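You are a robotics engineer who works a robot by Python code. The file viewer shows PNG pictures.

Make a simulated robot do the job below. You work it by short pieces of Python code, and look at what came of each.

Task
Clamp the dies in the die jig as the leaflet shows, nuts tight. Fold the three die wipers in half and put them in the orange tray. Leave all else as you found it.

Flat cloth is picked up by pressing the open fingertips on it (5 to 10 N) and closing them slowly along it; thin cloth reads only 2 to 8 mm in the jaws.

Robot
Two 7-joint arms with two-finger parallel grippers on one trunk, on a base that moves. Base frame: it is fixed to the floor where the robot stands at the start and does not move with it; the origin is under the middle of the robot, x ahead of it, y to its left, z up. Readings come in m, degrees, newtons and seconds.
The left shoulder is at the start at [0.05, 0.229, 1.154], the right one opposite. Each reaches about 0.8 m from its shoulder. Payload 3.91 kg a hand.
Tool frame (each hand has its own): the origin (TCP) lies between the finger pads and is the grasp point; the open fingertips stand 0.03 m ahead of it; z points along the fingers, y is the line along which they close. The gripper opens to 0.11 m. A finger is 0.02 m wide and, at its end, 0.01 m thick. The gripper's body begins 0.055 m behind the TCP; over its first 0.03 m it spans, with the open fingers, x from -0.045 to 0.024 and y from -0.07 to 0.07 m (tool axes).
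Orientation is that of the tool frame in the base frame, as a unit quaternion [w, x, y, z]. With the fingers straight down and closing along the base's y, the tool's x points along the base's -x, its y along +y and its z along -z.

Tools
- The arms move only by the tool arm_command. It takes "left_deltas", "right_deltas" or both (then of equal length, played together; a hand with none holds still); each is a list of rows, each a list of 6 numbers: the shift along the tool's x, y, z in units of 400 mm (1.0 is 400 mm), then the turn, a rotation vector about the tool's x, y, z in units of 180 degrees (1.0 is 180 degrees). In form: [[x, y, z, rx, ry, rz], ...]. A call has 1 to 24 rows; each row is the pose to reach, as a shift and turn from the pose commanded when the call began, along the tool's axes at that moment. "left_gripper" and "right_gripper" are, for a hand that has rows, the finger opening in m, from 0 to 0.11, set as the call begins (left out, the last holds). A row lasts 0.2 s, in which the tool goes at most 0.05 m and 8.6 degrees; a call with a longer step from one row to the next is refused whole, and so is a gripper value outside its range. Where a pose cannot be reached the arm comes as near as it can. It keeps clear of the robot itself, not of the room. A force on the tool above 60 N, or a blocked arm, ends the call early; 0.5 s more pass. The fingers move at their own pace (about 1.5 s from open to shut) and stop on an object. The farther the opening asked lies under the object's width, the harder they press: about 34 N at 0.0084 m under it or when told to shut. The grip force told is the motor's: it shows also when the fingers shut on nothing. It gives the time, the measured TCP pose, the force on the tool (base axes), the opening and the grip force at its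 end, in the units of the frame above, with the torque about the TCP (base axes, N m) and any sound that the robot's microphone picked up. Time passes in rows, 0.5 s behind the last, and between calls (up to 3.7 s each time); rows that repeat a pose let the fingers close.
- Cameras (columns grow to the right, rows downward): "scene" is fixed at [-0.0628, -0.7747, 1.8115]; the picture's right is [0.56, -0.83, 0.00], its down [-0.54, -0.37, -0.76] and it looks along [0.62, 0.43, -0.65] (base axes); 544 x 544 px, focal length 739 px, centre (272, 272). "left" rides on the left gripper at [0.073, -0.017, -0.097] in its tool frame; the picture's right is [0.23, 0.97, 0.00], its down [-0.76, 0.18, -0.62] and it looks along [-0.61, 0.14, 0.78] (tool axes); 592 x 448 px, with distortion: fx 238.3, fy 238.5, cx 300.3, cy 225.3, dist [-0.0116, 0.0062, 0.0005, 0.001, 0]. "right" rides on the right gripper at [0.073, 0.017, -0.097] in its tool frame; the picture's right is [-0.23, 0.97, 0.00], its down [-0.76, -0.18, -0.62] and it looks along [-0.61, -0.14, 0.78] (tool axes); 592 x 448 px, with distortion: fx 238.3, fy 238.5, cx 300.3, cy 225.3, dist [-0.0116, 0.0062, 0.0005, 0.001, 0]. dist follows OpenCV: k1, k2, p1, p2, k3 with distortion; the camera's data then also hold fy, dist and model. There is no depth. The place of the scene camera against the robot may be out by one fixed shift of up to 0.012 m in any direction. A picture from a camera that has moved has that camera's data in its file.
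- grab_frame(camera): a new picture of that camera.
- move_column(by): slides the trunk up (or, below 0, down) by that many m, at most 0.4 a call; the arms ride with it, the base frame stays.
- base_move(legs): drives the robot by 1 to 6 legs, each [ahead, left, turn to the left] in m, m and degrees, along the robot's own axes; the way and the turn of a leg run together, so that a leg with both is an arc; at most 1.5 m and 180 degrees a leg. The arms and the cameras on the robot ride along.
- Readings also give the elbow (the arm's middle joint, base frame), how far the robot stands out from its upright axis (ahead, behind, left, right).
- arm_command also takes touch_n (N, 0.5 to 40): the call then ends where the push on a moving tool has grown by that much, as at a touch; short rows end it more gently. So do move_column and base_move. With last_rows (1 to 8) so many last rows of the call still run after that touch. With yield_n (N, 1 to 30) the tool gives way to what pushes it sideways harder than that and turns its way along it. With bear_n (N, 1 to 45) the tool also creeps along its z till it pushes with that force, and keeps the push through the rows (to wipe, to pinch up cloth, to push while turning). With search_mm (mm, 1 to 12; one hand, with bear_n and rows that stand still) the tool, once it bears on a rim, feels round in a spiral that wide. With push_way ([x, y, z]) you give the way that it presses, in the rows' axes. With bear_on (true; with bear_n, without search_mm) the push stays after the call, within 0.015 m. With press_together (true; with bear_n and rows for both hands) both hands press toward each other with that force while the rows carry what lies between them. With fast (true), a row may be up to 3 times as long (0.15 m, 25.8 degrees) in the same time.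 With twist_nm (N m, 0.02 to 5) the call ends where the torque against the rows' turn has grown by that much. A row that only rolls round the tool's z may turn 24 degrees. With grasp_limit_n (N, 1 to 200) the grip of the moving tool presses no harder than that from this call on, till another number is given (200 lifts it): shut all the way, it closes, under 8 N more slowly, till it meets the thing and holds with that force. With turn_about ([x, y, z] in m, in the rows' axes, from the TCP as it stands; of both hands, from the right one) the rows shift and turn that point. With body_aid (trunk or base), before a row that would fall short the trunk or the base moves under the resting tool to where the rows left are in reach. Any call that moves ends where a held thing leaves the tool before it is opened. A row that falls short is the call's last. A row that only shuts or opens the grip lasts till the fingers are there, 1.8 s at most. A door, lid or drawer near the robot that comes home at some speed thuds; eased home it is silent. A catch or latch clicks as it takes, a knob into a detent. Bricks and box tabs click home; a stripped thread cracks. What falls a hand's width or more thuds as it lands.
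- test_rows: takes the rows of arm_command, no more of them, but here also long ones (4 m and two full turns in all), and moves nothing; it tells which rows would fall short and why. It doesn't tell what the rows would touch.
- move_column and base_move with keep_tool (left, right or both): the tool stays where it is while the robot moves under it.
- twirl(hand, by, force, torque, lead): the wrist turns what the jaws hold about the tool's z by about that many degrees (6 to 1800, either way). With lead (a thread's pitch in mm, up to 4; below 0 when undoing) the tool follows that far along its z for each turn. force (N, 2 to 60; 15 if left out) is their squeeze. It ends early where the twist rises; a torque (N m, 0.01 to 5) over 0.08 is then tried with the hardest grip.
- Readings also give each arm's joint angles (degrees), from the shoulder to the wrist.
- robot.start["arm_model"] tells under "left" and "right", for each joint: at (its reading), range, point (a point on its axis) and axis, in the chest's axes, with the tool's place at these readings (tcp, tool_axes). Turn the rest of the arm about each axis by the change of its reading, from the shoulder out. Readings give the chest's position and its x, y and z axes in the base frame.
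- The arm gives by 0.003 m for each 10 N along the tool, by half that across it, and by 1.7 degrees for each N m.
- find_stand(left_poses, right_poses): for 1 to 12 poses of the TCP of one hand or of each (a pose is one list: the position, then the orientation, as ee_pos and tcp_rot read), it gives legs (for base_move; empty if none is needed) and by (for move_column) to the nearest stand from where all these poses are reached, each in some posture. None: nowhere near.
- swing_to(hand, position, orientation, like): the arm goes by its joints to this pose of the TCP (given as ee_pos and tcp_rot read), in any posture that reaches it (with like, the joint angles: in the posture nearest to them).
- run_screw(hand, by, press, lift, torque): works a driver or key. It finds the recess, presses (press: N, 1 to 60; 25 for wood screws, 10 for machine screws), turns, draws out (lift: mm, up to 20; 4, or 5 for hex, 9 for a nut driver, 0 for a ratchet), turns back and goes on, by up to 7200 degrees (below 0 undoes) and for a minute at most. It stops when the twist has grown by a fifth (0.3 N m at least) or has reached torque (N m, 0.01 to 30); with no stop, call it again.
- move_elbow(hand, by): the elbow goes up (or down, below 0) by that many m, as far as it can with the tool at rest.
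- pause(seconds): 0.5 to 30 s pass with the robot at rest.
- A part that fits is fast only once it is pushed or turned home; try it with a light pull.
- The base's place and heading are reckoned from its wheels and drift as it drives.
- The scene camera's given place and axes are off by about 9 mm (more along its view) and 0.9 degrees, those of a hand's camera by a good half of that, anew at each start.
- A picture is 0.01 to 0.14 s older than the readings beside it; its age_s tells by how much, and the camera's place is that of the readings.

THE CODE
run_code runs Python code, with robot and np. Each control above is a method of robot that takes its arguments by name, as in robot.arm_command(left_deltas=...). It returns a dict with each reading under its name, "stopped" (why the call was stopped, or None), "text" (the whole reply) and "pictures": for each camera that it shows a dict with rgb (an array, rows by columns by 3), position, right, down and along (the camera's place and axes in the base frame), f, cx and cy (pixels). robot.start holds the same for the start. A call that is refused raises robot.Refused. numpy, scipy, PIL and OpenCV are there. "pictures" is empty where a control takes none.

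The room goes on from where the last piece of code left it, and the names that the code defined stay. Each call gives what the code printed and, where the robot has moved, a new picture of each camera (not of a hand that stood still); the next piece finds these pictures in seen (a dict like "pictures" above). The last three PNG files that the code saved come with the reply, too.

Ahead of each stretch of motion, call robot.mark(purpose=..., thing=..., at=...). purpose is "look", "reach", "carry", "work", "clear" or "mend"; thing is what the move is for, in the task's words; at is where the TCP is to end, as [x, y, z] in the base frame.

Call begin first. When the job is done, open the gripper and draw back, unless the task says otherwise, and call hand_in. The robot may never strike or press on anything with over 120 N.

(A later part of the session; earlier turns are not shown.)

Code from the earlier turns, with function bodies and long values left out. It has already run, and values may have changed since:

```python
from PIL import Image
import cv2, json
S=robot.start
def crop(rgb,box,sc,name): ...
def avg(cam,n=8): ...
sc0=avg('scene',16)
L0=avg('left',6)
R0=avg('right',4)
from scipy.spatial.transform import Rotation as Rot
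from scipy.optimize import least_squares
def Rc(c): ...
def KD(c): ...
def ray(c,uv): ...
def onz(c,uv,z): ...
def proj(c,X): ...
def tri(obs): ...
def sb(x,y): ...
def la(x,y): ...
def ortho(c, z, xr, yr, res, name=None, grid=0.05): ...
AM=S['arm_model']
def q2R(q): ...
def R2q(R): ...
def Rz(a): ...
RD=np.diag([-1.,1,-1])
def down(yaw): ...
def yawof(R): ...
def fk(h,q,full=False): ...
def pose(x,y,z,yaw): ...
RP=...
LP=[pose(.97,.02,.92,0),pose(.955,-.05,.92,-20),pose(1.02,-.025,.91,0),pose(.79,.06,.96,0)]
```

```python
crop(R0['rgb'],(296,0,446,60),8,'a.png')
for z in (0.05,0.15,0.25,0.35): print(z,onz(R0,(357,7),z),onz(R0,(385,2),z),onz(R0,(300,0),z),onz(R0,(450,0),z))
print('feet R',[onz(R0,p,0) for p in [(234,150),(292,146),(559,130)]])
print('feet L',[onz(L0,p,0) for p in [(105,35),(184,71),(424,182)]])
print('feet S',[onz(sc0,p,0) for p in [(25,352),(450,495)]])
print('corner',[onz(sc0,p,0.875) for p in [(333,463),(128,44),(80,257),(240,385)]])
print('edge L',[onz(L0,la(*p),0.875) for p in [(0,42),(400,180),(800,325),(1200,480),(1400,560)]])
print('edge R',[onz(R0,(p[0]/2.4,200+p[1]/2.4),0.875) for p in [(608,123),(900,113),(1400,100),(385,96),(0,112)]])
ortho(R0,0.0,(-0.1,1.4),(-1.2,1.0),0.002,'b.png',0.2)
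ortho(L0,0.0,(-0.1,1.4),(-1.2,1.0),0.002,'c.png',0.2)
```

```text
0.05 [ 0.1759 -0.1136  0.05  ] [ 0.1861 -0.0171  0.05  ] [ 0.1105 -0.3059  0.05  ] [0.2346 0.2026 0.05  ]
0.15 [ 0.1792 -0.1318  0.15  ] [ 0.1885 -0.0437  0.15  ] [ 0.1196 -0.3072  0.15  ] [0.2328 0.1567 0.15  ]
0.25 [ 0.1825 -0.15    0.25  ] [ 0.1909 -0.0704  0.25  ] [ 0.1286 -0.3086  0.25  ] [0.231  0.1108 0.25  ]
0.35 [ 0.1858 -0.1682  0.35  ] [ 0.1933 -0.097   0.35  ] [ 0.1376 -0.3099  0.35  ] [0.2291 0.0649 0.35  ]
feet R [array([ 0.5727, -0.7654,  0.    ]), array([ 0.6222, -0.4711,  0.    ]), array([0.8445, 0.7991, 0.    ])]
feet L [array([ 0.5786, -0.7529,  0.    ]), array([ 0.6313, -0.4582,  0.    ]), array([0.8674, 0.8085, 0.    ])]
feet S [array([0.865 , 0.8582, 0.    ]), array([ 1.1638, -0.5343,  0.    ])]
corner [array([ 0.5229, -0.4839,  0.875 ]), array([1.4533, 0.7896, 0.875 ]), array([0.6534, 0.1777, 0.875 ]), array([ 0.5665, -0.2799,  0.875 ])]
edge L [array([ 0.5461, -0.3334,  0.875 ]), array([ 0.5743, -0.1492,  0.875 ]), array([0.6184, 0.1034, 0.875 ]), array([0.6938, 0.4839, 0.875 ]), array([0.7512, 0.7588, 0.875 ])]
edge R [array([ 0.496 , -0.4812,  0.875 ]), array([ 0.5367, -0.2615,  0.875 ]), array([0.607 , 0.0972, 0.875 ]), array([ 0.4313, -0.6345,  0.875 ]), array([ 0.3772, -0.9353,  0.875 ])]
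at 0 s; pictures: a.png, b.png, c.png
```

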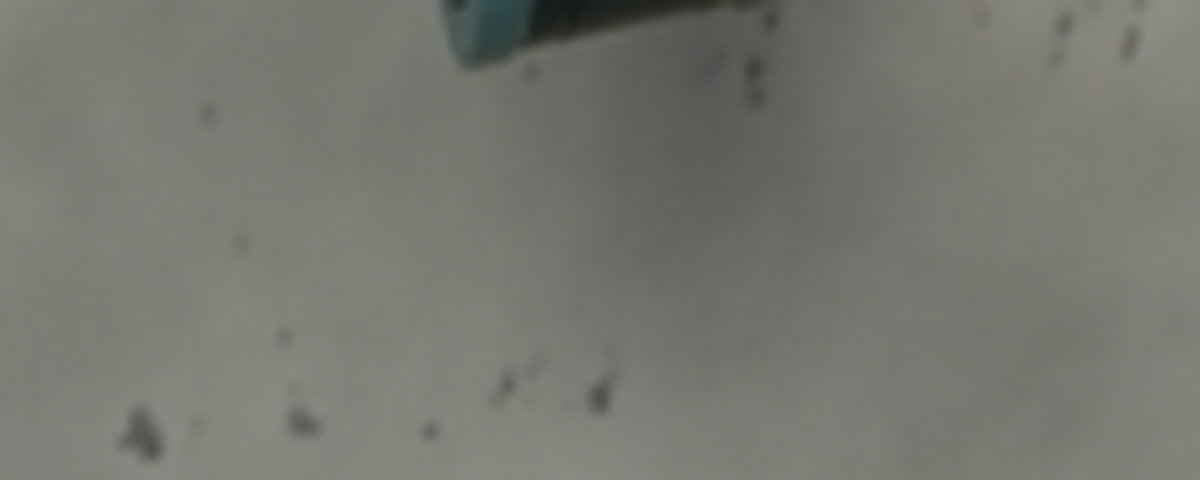

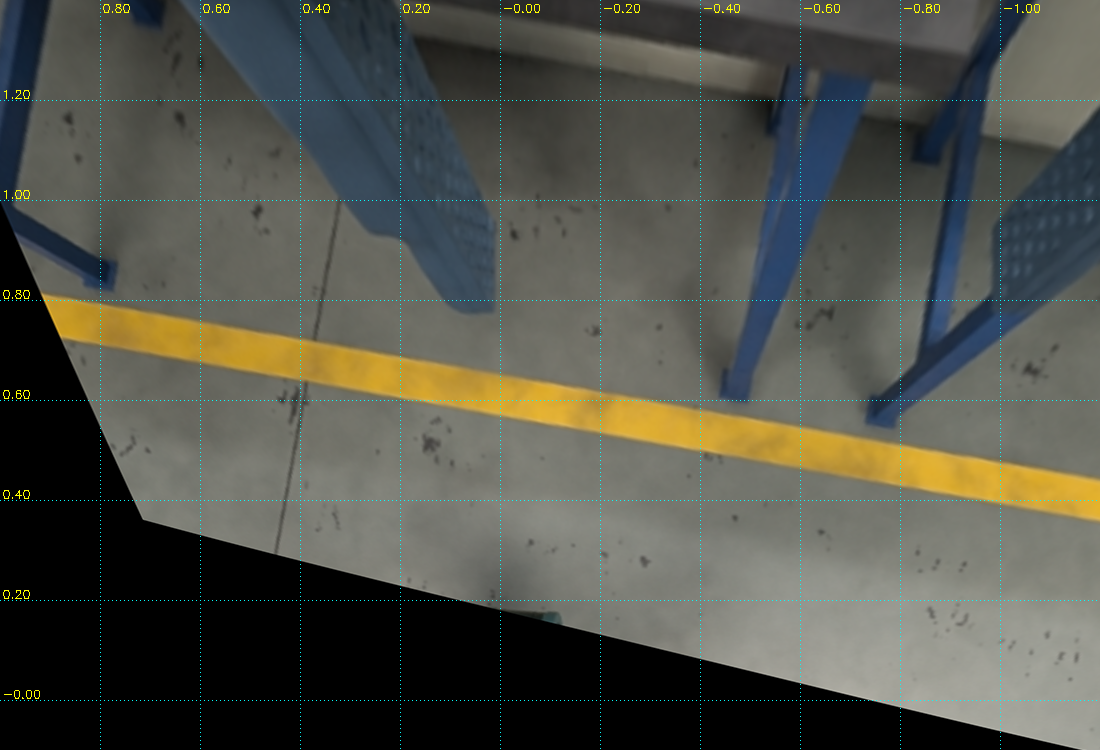

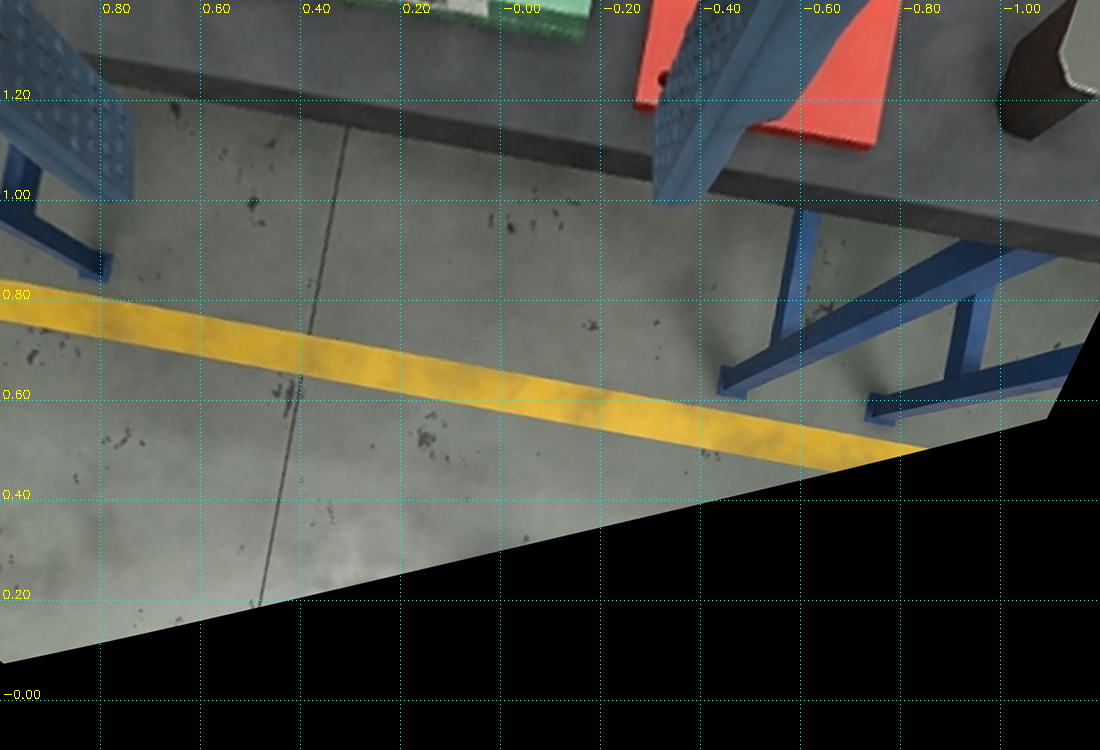

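```python
import time
def ik(h,P_,R,q0,base=(0,0,0),cz=1.154,w=0.002):
    B=Rz(base[2]); p=B.T@(np.array(P_)-[base[0],base[1],cz]); Rr=B.T@R
    lo,hi=np.array(AM[h]['range']).T
    q0=np.clip(q0,lo+1e-3+2,hi-1e-3-2)
    def f(q):
        a,b=fk(h,q); return np.r_[(a-p)*100,Rot.from_matrix(b@Rr.T).as_rotvec()*20,w*np.radians(q-q0)*10]
    s=least_squares(f,q0,bounds=(lo+2,hi-2),x_scale=10,max_nfev=60)
    a,b,pts=fk(h,s.x,True)
    return s.x,np.linalg.norm(a-p),np.degrees(np.linalg.norm(Rot.from_matrix(b@Rr.T).as_rotvec())),B@pts[3]+[base[0],base[1],cz]
pts={'pin':(.735,-.475),'b4':(.9,-.505),'b2':(.58,-.385),'b3':(.58,-.44),'D1':(.625,-.29),'cov':(.67,-.14),'jig':(.78,.055),'left':(.795,.135),'far':(.86,.04),'near':(.70,.07),'stA':(.74,.115),'D3':(.96,.02),'D4':(.945,-.05),'n2':(1.01,-.025)}
for b in [(.36,-.03,-10),(.39,-.03,-10),(.37,-.0,0),(.37,.03,-5),(.39,.03,-10)]:
    print(b)
    for h,sy in(('right',-.229),('left',.229)):
        sh=(Rz(b[2])@[.05,sy,0])[:2]+b[:2]
        print('  ',h,{k:round(float(np.linalg.norm(np.array(v)-sh)),2) for k,v in pts.items()})
```

```text
(0.36, -0.03, -10)
   right {'pin': 0.42, 'b4': 0.58, 'b2': 0.24, 'b3': 0.27, 'D1': 0.26, 'cov': 0.33, 'jig': 0.52, 'left': 0.58, 'far': 0.58, 'near': 0.47, 'stA': 0.53, 'D3': 0.66, 'D4': 0.61, 'n2': 0.68}
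   left {'pin': 0.72, 'b4': 0.83, 'b2': 0.59, 'b3': 0.64, 'D1': 0.51, 'cov': 0.39, 'jig': 0.36, 'left': 0.35, 'far': 0.44, 'near': 0.28, 'stA': 0.3, 'D3': 0.54, 'D4': 0.55, 'n2': 0.6}
(0.39, -0.03, -10)
   right {'pin': 0.4, 'b4': 0.56, 'b2': 0.22, 'b3': 0.25, 'D1': 0.23, 'cov': 0.3, 'jig': 0.5, 'left': 0.56, 'far': 0.55, 'near': 0.45, 'stA': 0.51, 'D3': 0.63, 'D4': 0.59, 'n2': 0.66}
   left {'pin': 0.71, 'b4': 0.81, 'b2': 0.58, 'b3': 0.63, 'D1': 0.5, 'cov': 0.38, 'jig': 0.33, 'left': 0.32, 'far': 0.41, 'near': 0.25, 'stA': 0.27, 'D3': 0.51, 'D4': 0.52, 'n2': 0.57}
(0.37, -0.0, 0)
   right {'pin': 0.4, 'b4': 0.55, 'b2': 0.22, 'b3': 0.26, 'D1': 0.21, 'cov': 0.27, 'jig': 0.46, 'left': 0.52, 'far': 0.52, 'near': 0.41, 'stA': 0.47, 'D3': 0.59, 'D4': 0.55, 'n2': 0.62}
   left {'pin': 0.77, 'b4': 0.88, 'b2': 0.63, 'b3': 0.69, 'D1': 0.56, 'cov': 0.45, 'jig': 0.4, 'left': 0.39, 'far': 0.48, 'near': 0.32, 'stA': 0.34, 'D3': 0.58, 'D4': 0.59, 'n2': 0.64}
(0.37, 0.03, -5)
   right {'pin': 0.43, 'b4': 0.58, 'b2': 0.26, 'b3': 0.3, 'D1': 0.24, 'cov': 0.28, 'jig': 0.46, 'left': 0.52, 'far': 0.52, 'near': 0.41, 'stA': 0.47, 'D3': 0.6, 'D4': 0.57, 'n2': 0.64}
   left {'pin': 0.79, 'b4': 0.89, 'b2': 0.65, 'b3': 0.71, 'D1': 0.57, 'cov': 0.46, 'jig': 0.39, 'left': 0.37, 'far': 0.47, 'near': 0.32, 'stA': 0.33, 'D3': 0.57, 'D4': 0.59, 'n2': 0.63}
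(0.39, 0.03, -10)
   right {'pin': 0.43, 'b4': 0.58, 'b2': 0.26, 'b3': 0.3, 'D1': 0.24, 'cov': 0.28, 'jig': 0.46, 'left': 0.52, 'far': 0.52, 'near': 0.41, 'stA': 0.47, 'D3': 0.6, 'D4': 0.57, 'n2': 0.64}
   left {'pin': 0.77, 'b4': 0.86, 'b2': 0.64, 'b3': 0.69, 'D1': 0.56, 'cov': 0.43, 'jig': 0.36, 'left': 0.34, 'far': 0.43, 'near': 0.28, 'stA': 0.29, 'D3': 0.53, 'D4': 0.55, 'n2': 0.6}
at 0 s; pictures: none, as the robot has not moved
```

```python
ST={}
LOG=[]
def upd(r):
    for k,v in r.items():
        if k not in('pictures','text'): ST[k]=v
    return r
upd(S)
def brief(r,h=None):
    s='t=%.1f stop=%s'%(r['time'],r['stopped'])
    for hh in ([h] if h else ['left','right']):
        s+='\n %s pos %s yaw %.1f F %s T %s w %.4f grip %.1f q %s'%(hh,r[hh+'_ee_pos'],yawof(q2R(r[hh+'_tcp_rot'])),r[hh+'_wrist_force'],r[hh+'_ft_torque'],r[hh+'_width'],r[hh+'_finger_force'],r[hh+'_joint angles'])
    print(s)
VIEWS={}
def snap(cam,name,n=6):
    ims=[]
    for i in range(n):
        r=robot.grab_frame(camera=cam); p=r['pictures'][cam]; ims.append(p['rgb'].astype(float))
    q=dict(p); q['rgb']=np.clip(np.mean(ims,0)+.5,0,255).astype(np.uint8); q['cam']=cam
    if cam!='scene':
        q['tp']=np.array(ST[cam+'_ee_pos']); q['tR']=q2R(ST[cam+'_tcp_rot']); q['w']=ST[cam+'_width']; q['q']=ST[cam+'_joint angles']
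    VIEWS[name]=q; Image.fromarray(q['rgb']).save('v_'+name+'.jpg',quality=97)
    return q
for nm,c,h in(('L0',L0,'left'),('R0',R0,'right')):
    c.update(cam=h,tp=np.array(S[h+'_ee_pos']),tR=q2R(S[h+'_tcp_rot']),w=.11); VIEWS[nm]=c
robot.mark(purpose='reach',thing='die jig and its parts',at=[0.61,-0.38,1.09])
r=upd(robot.base_move(legs=[[0.29,0.03,-10]])); print(r['text'])
L1=snap('left','L1');R1=snap('right','R1');sc1=snap('scene','sc1')
```

```text
time: 2.3
left_ee_pos: [0.7653, -0.0591, 1.0896]
left_tcp_rot: [-0.001, 0.085, 0.996, -0.003]
left_wrist_force: [0.3, -0.1, -0.3]
left_ft_torque: [0.01, 0.03, 0.0]
left_width: 0.1102
left_finger_force: 0.1
left_joint angles: [101.1, 13.3, -82.7, 78.6, -80.9, 101.5, -112.9]
left_elbow: [0.68, 0.2229, 1.216]
right_ee_pos: [0.5098, -0.3784, 1.0933]
right_tcp_rot: [-0.003, 0.091, 0.996, -0.003]
right_wrist_force: [0.5, 0.0, -0.1]
right_ft_torque: [0.01, 0.07, 0.01]
right_width: 0.1102
right_finger_force: 0.0
right_joint angles: [7.2, 104.1, 15.3, 130.5, -64.6, 97.9, -136.5]
right_elbow: [0.2531, -0.5239, 1.236]
trunk travel left (down, up): [-0.374, 0.129]
robot x, y, heading: [0.2848, 0.006, -9.7]
stands out: [0.53, 0.3, 0.34, 0.6]
chest position: [0.2864, 0.0063, 1.1539]
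chest axes: [[0.9848, -0.1735, -0.0004], [0.1735, 0.9848, 0.0], [0.0004, 0.0, 1.0]]
at 2 s; pictures: scene, right, left
```

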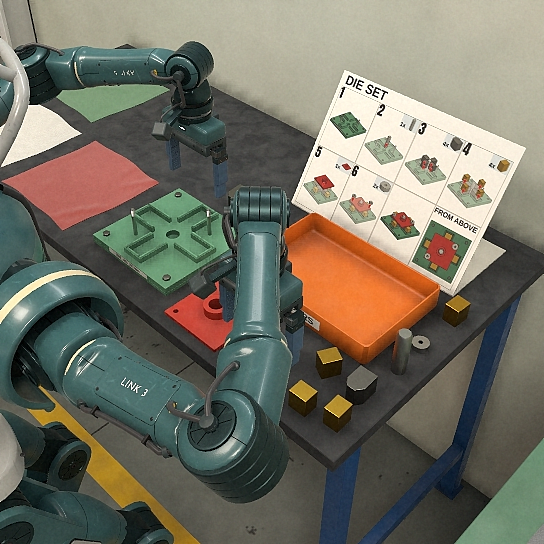

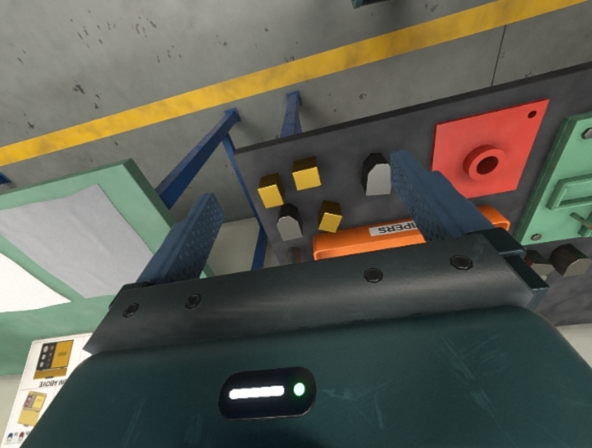

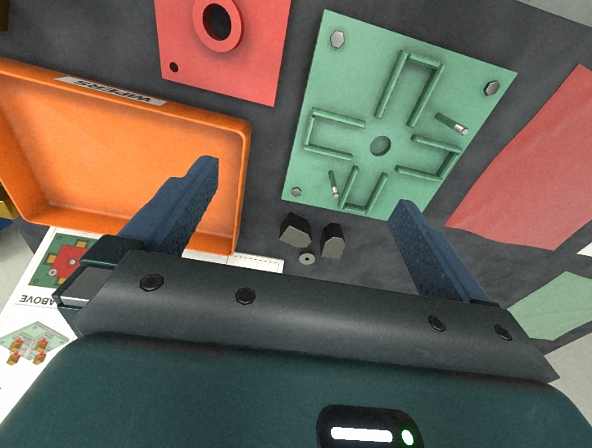

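```python
crop(sc1['rgb'],(0,180,250,544),3.5,'a.png')
o,d=ray(R1,(357,7))
for z in np.arange(0.1,1.0,0.1):
    X=onz(R1,(357,7),z); print(round(z,1),X,proj(sc1,X), (Rz(9.7)@(X-[.2848,.006,0]))[:2])
crop(R1['rgb'],(200,0,592,300),3.3,'b.png')
crop(L1['rgb'],(240,0,560,280),4,'c.png')
```

```text
0.1 [ 0.4395 -0.1458  0.1   ] [[169.965  615.5755]] [ 0.1781 -0.1236]
0.2 [ 0.4397 -0.1643  0.2   ] [[172.3264 599.7605]] [ 0.1814 -0.1418]
0.3 [ 0.4398 -0.1828  0.3   ] [[174.91   582.4568]] [ 0.1846 -0.16  ]
0.4 [ 0.44   -0.2012  0.4   ] [[177.7489 563.4438]] [ 0.1879 -0.1781]
0.5 [ 0.4401 -0.2197  0.5   ] [[180.8827 542.455 ]] [ 0.1911 -0.1963]
0.6 [ 0.4403 -0.2382  0.6   ] [[184.3601 519.1656]] [ 0.1944 -0.2145]
0.7 [ 0.4404 -0.2566  0.7   ] [[188.2407 493.1753]] [ 0.1976 -0.2327]
0.8 [ 0.4405 -0.2751  0.8   ] [[192.5991 463.9855]] [ 0.2009 -0.2509]
0.9 [ 0.4407 -0.2936  0.9   ] [[197.5292 430.9665]] [ 0.2041 -0.269 ]
at 2 s; pictures: a.png, b.png, c.png
```

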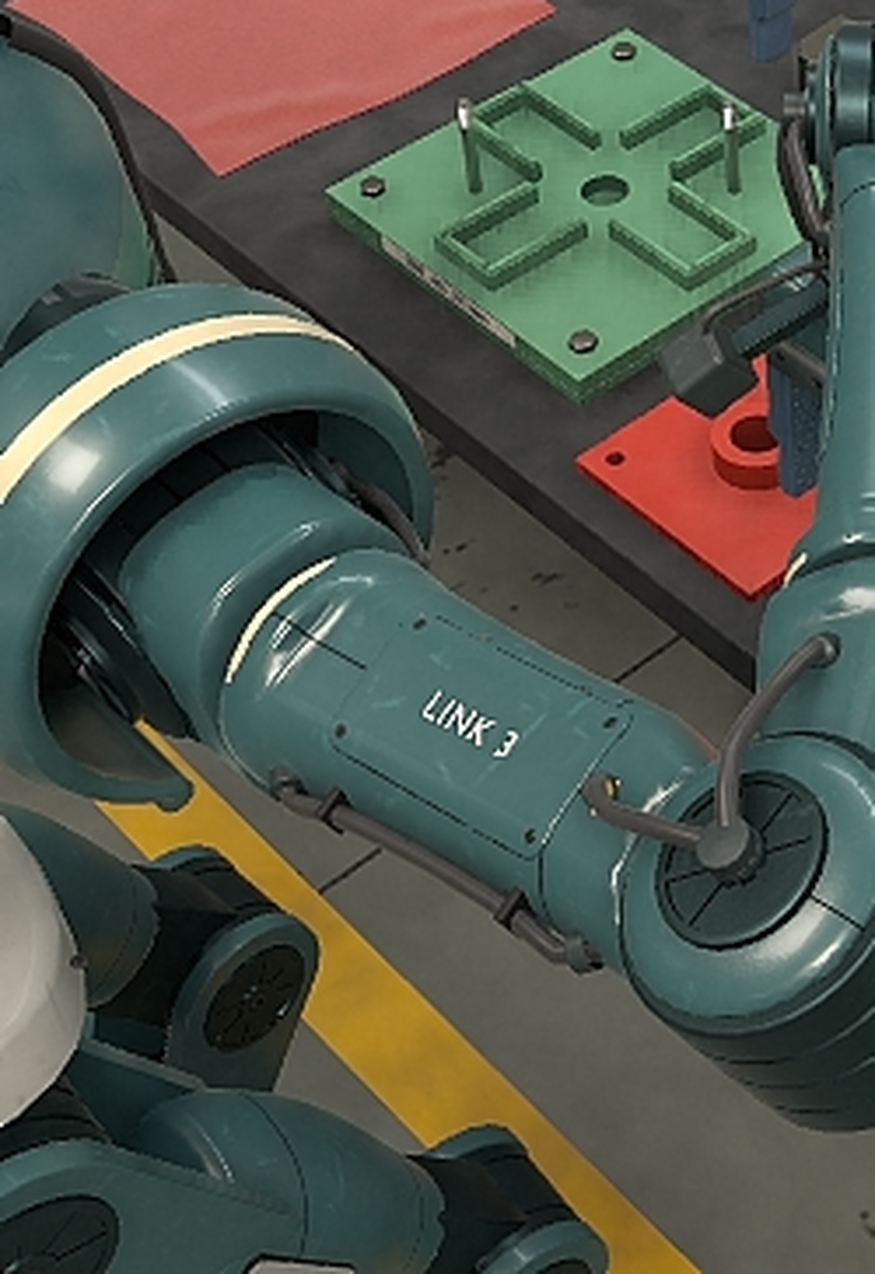

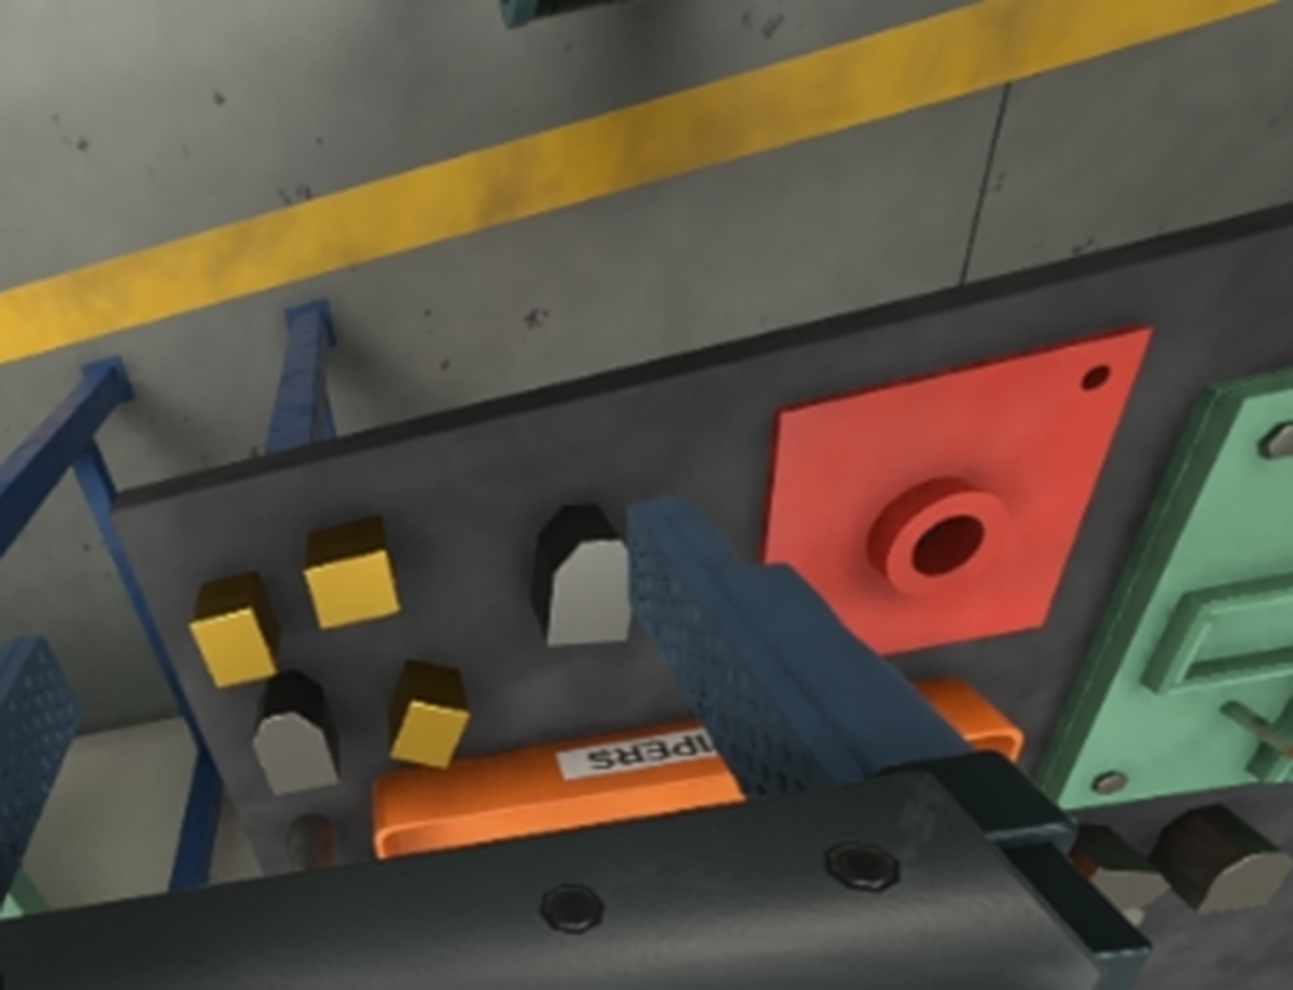

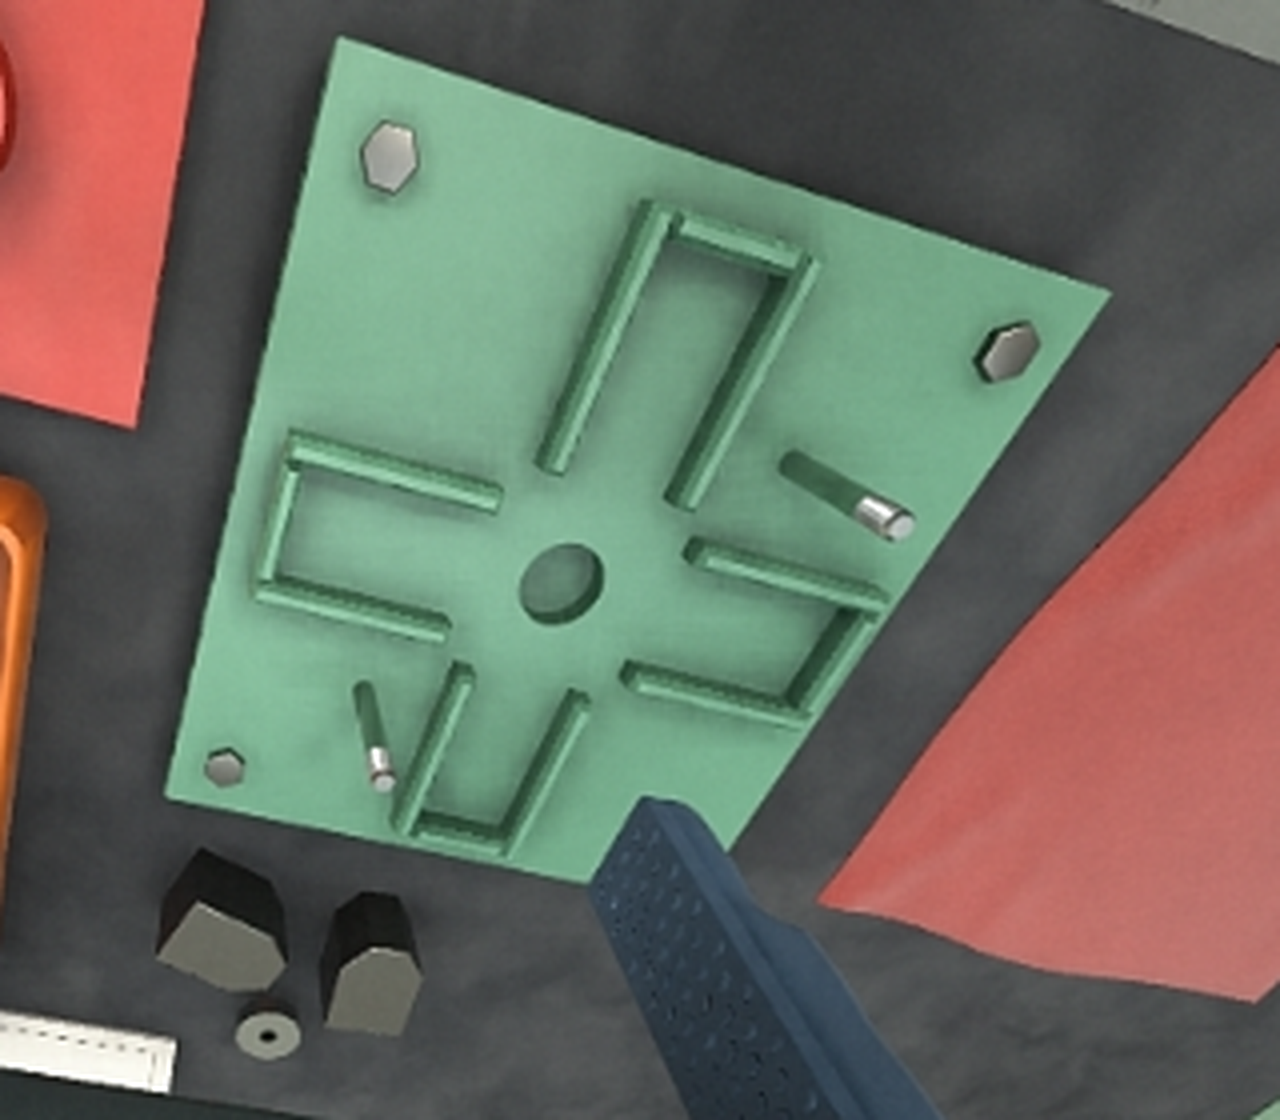

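```python
robot.mark(purpose='reach',thing='die jig and its parts',at=[0.61,-0.375,1.09])
r=upd(robot.base_move(legs=[[0.10,0.02,0]])); print(r['text'])
L2=snap('left','L2');R2=snap('right','R2');sc2=snap('scene','sc2')
```

```text
time: 3.7
left_ee_pos: [0.8667, -0.0562, 1.0895]
left_tcp_rot: [-0.001, 0.085, 0.996, -0.003]
left_wrist_force: [0.2, 0.0, 0.0]
left_ft_torque: [-0.01, 0.04, 0.0]
left_width: 0.1102
left_finger_force: 0.1
left_joint angles: [101.1, 13.3, -82.7, 78.6, -80.9, 101.5, -112.9]
left_elbow: [0.781, 0.226, 1.2159]
right_ee_pos: [0.6113, -0.3754, 1.0931]
right_tcp_rot: [-0.003, 0.09, 0.996, -0.002]
right_wrist_force: [0.1, 0.1, -0.1]
right_ft_torque: [-0.03, 0.01, 0.0]
right_width: 0.1102
right_finger_force: 0.0
right_joint angles: [7.2, 104.0, 15.3, 130.5, -64.6, 97.9, -136.5]
right_elbow: [0.354, -0.5221, 1.2361]
trunk travel left (down, up): [-0.374, 0.129]
robot x, y, heading: [0.3856, 0.0083, -10.1]
stands out: [0.53, 0.3, 0.34, 0.6]
chest position: [0.3878, 0.0092, 1.1539]
chest axes: [[0.9849, -0.1729, -0.0004], [0.1729, 0.9849, -0.0002], [0.0004, 0.0001, 1.0]]
at 4 s; pictures: scene, right, left
```

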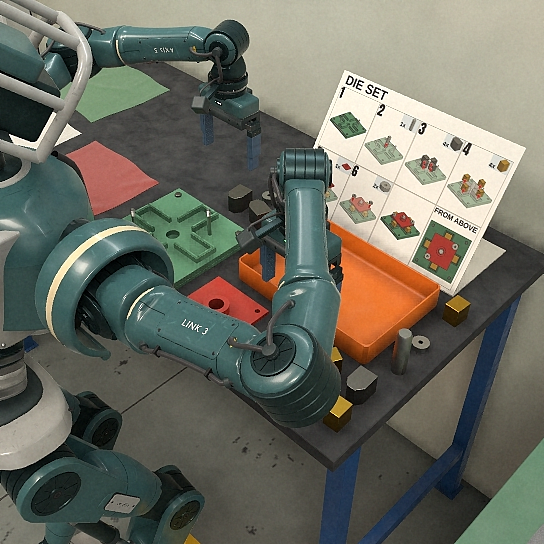

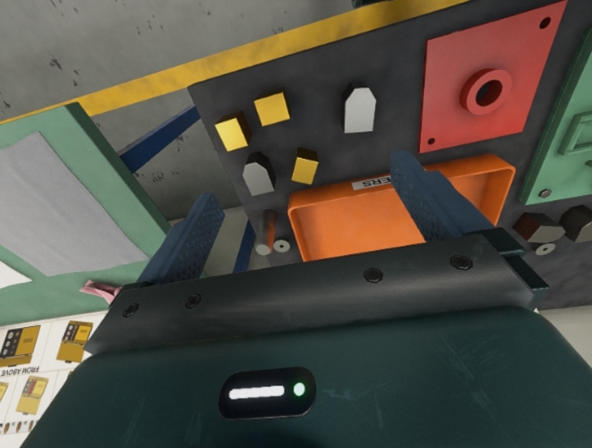

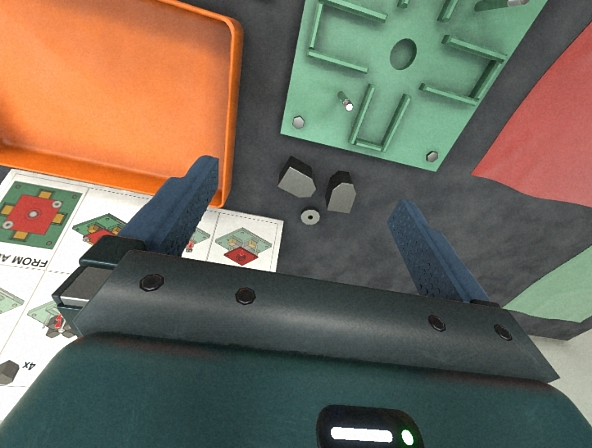

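```python
def zoom(c,box,sc,name,marks=None,gain=1.0,gamma=1.0):
    rgb=c['rgb'] if isinstance(c,dict) else c
    a=(np.clip((rgb/255.)**gamma*gain,0,1)*255).astype(np.uint8)
    im=Image.fromarray(a).crop(box); im=np.array(im.resize((int(im.width*sc),int(im.height*sc)),Image.BICUBIC))
    if marks is not None:
        for m in marks:
            p=((np.array(m)-box[:2])*sc); cv2.circle(im,(int(p[0]),int(p[1])),2,(255,0,255),-1)
    Image.fromarray(im).save(name)
zoom(L2,(260,0,560,240),4.5,'a.png')
zoom(R2,(200,70,400,270),6,'b.png',gamma=.8)
zoom(R2,(400,0,592,270),5,'c.png',gamma=.8)
```

```text
at 4 s; pictures: a.png, b.png, c.png
```

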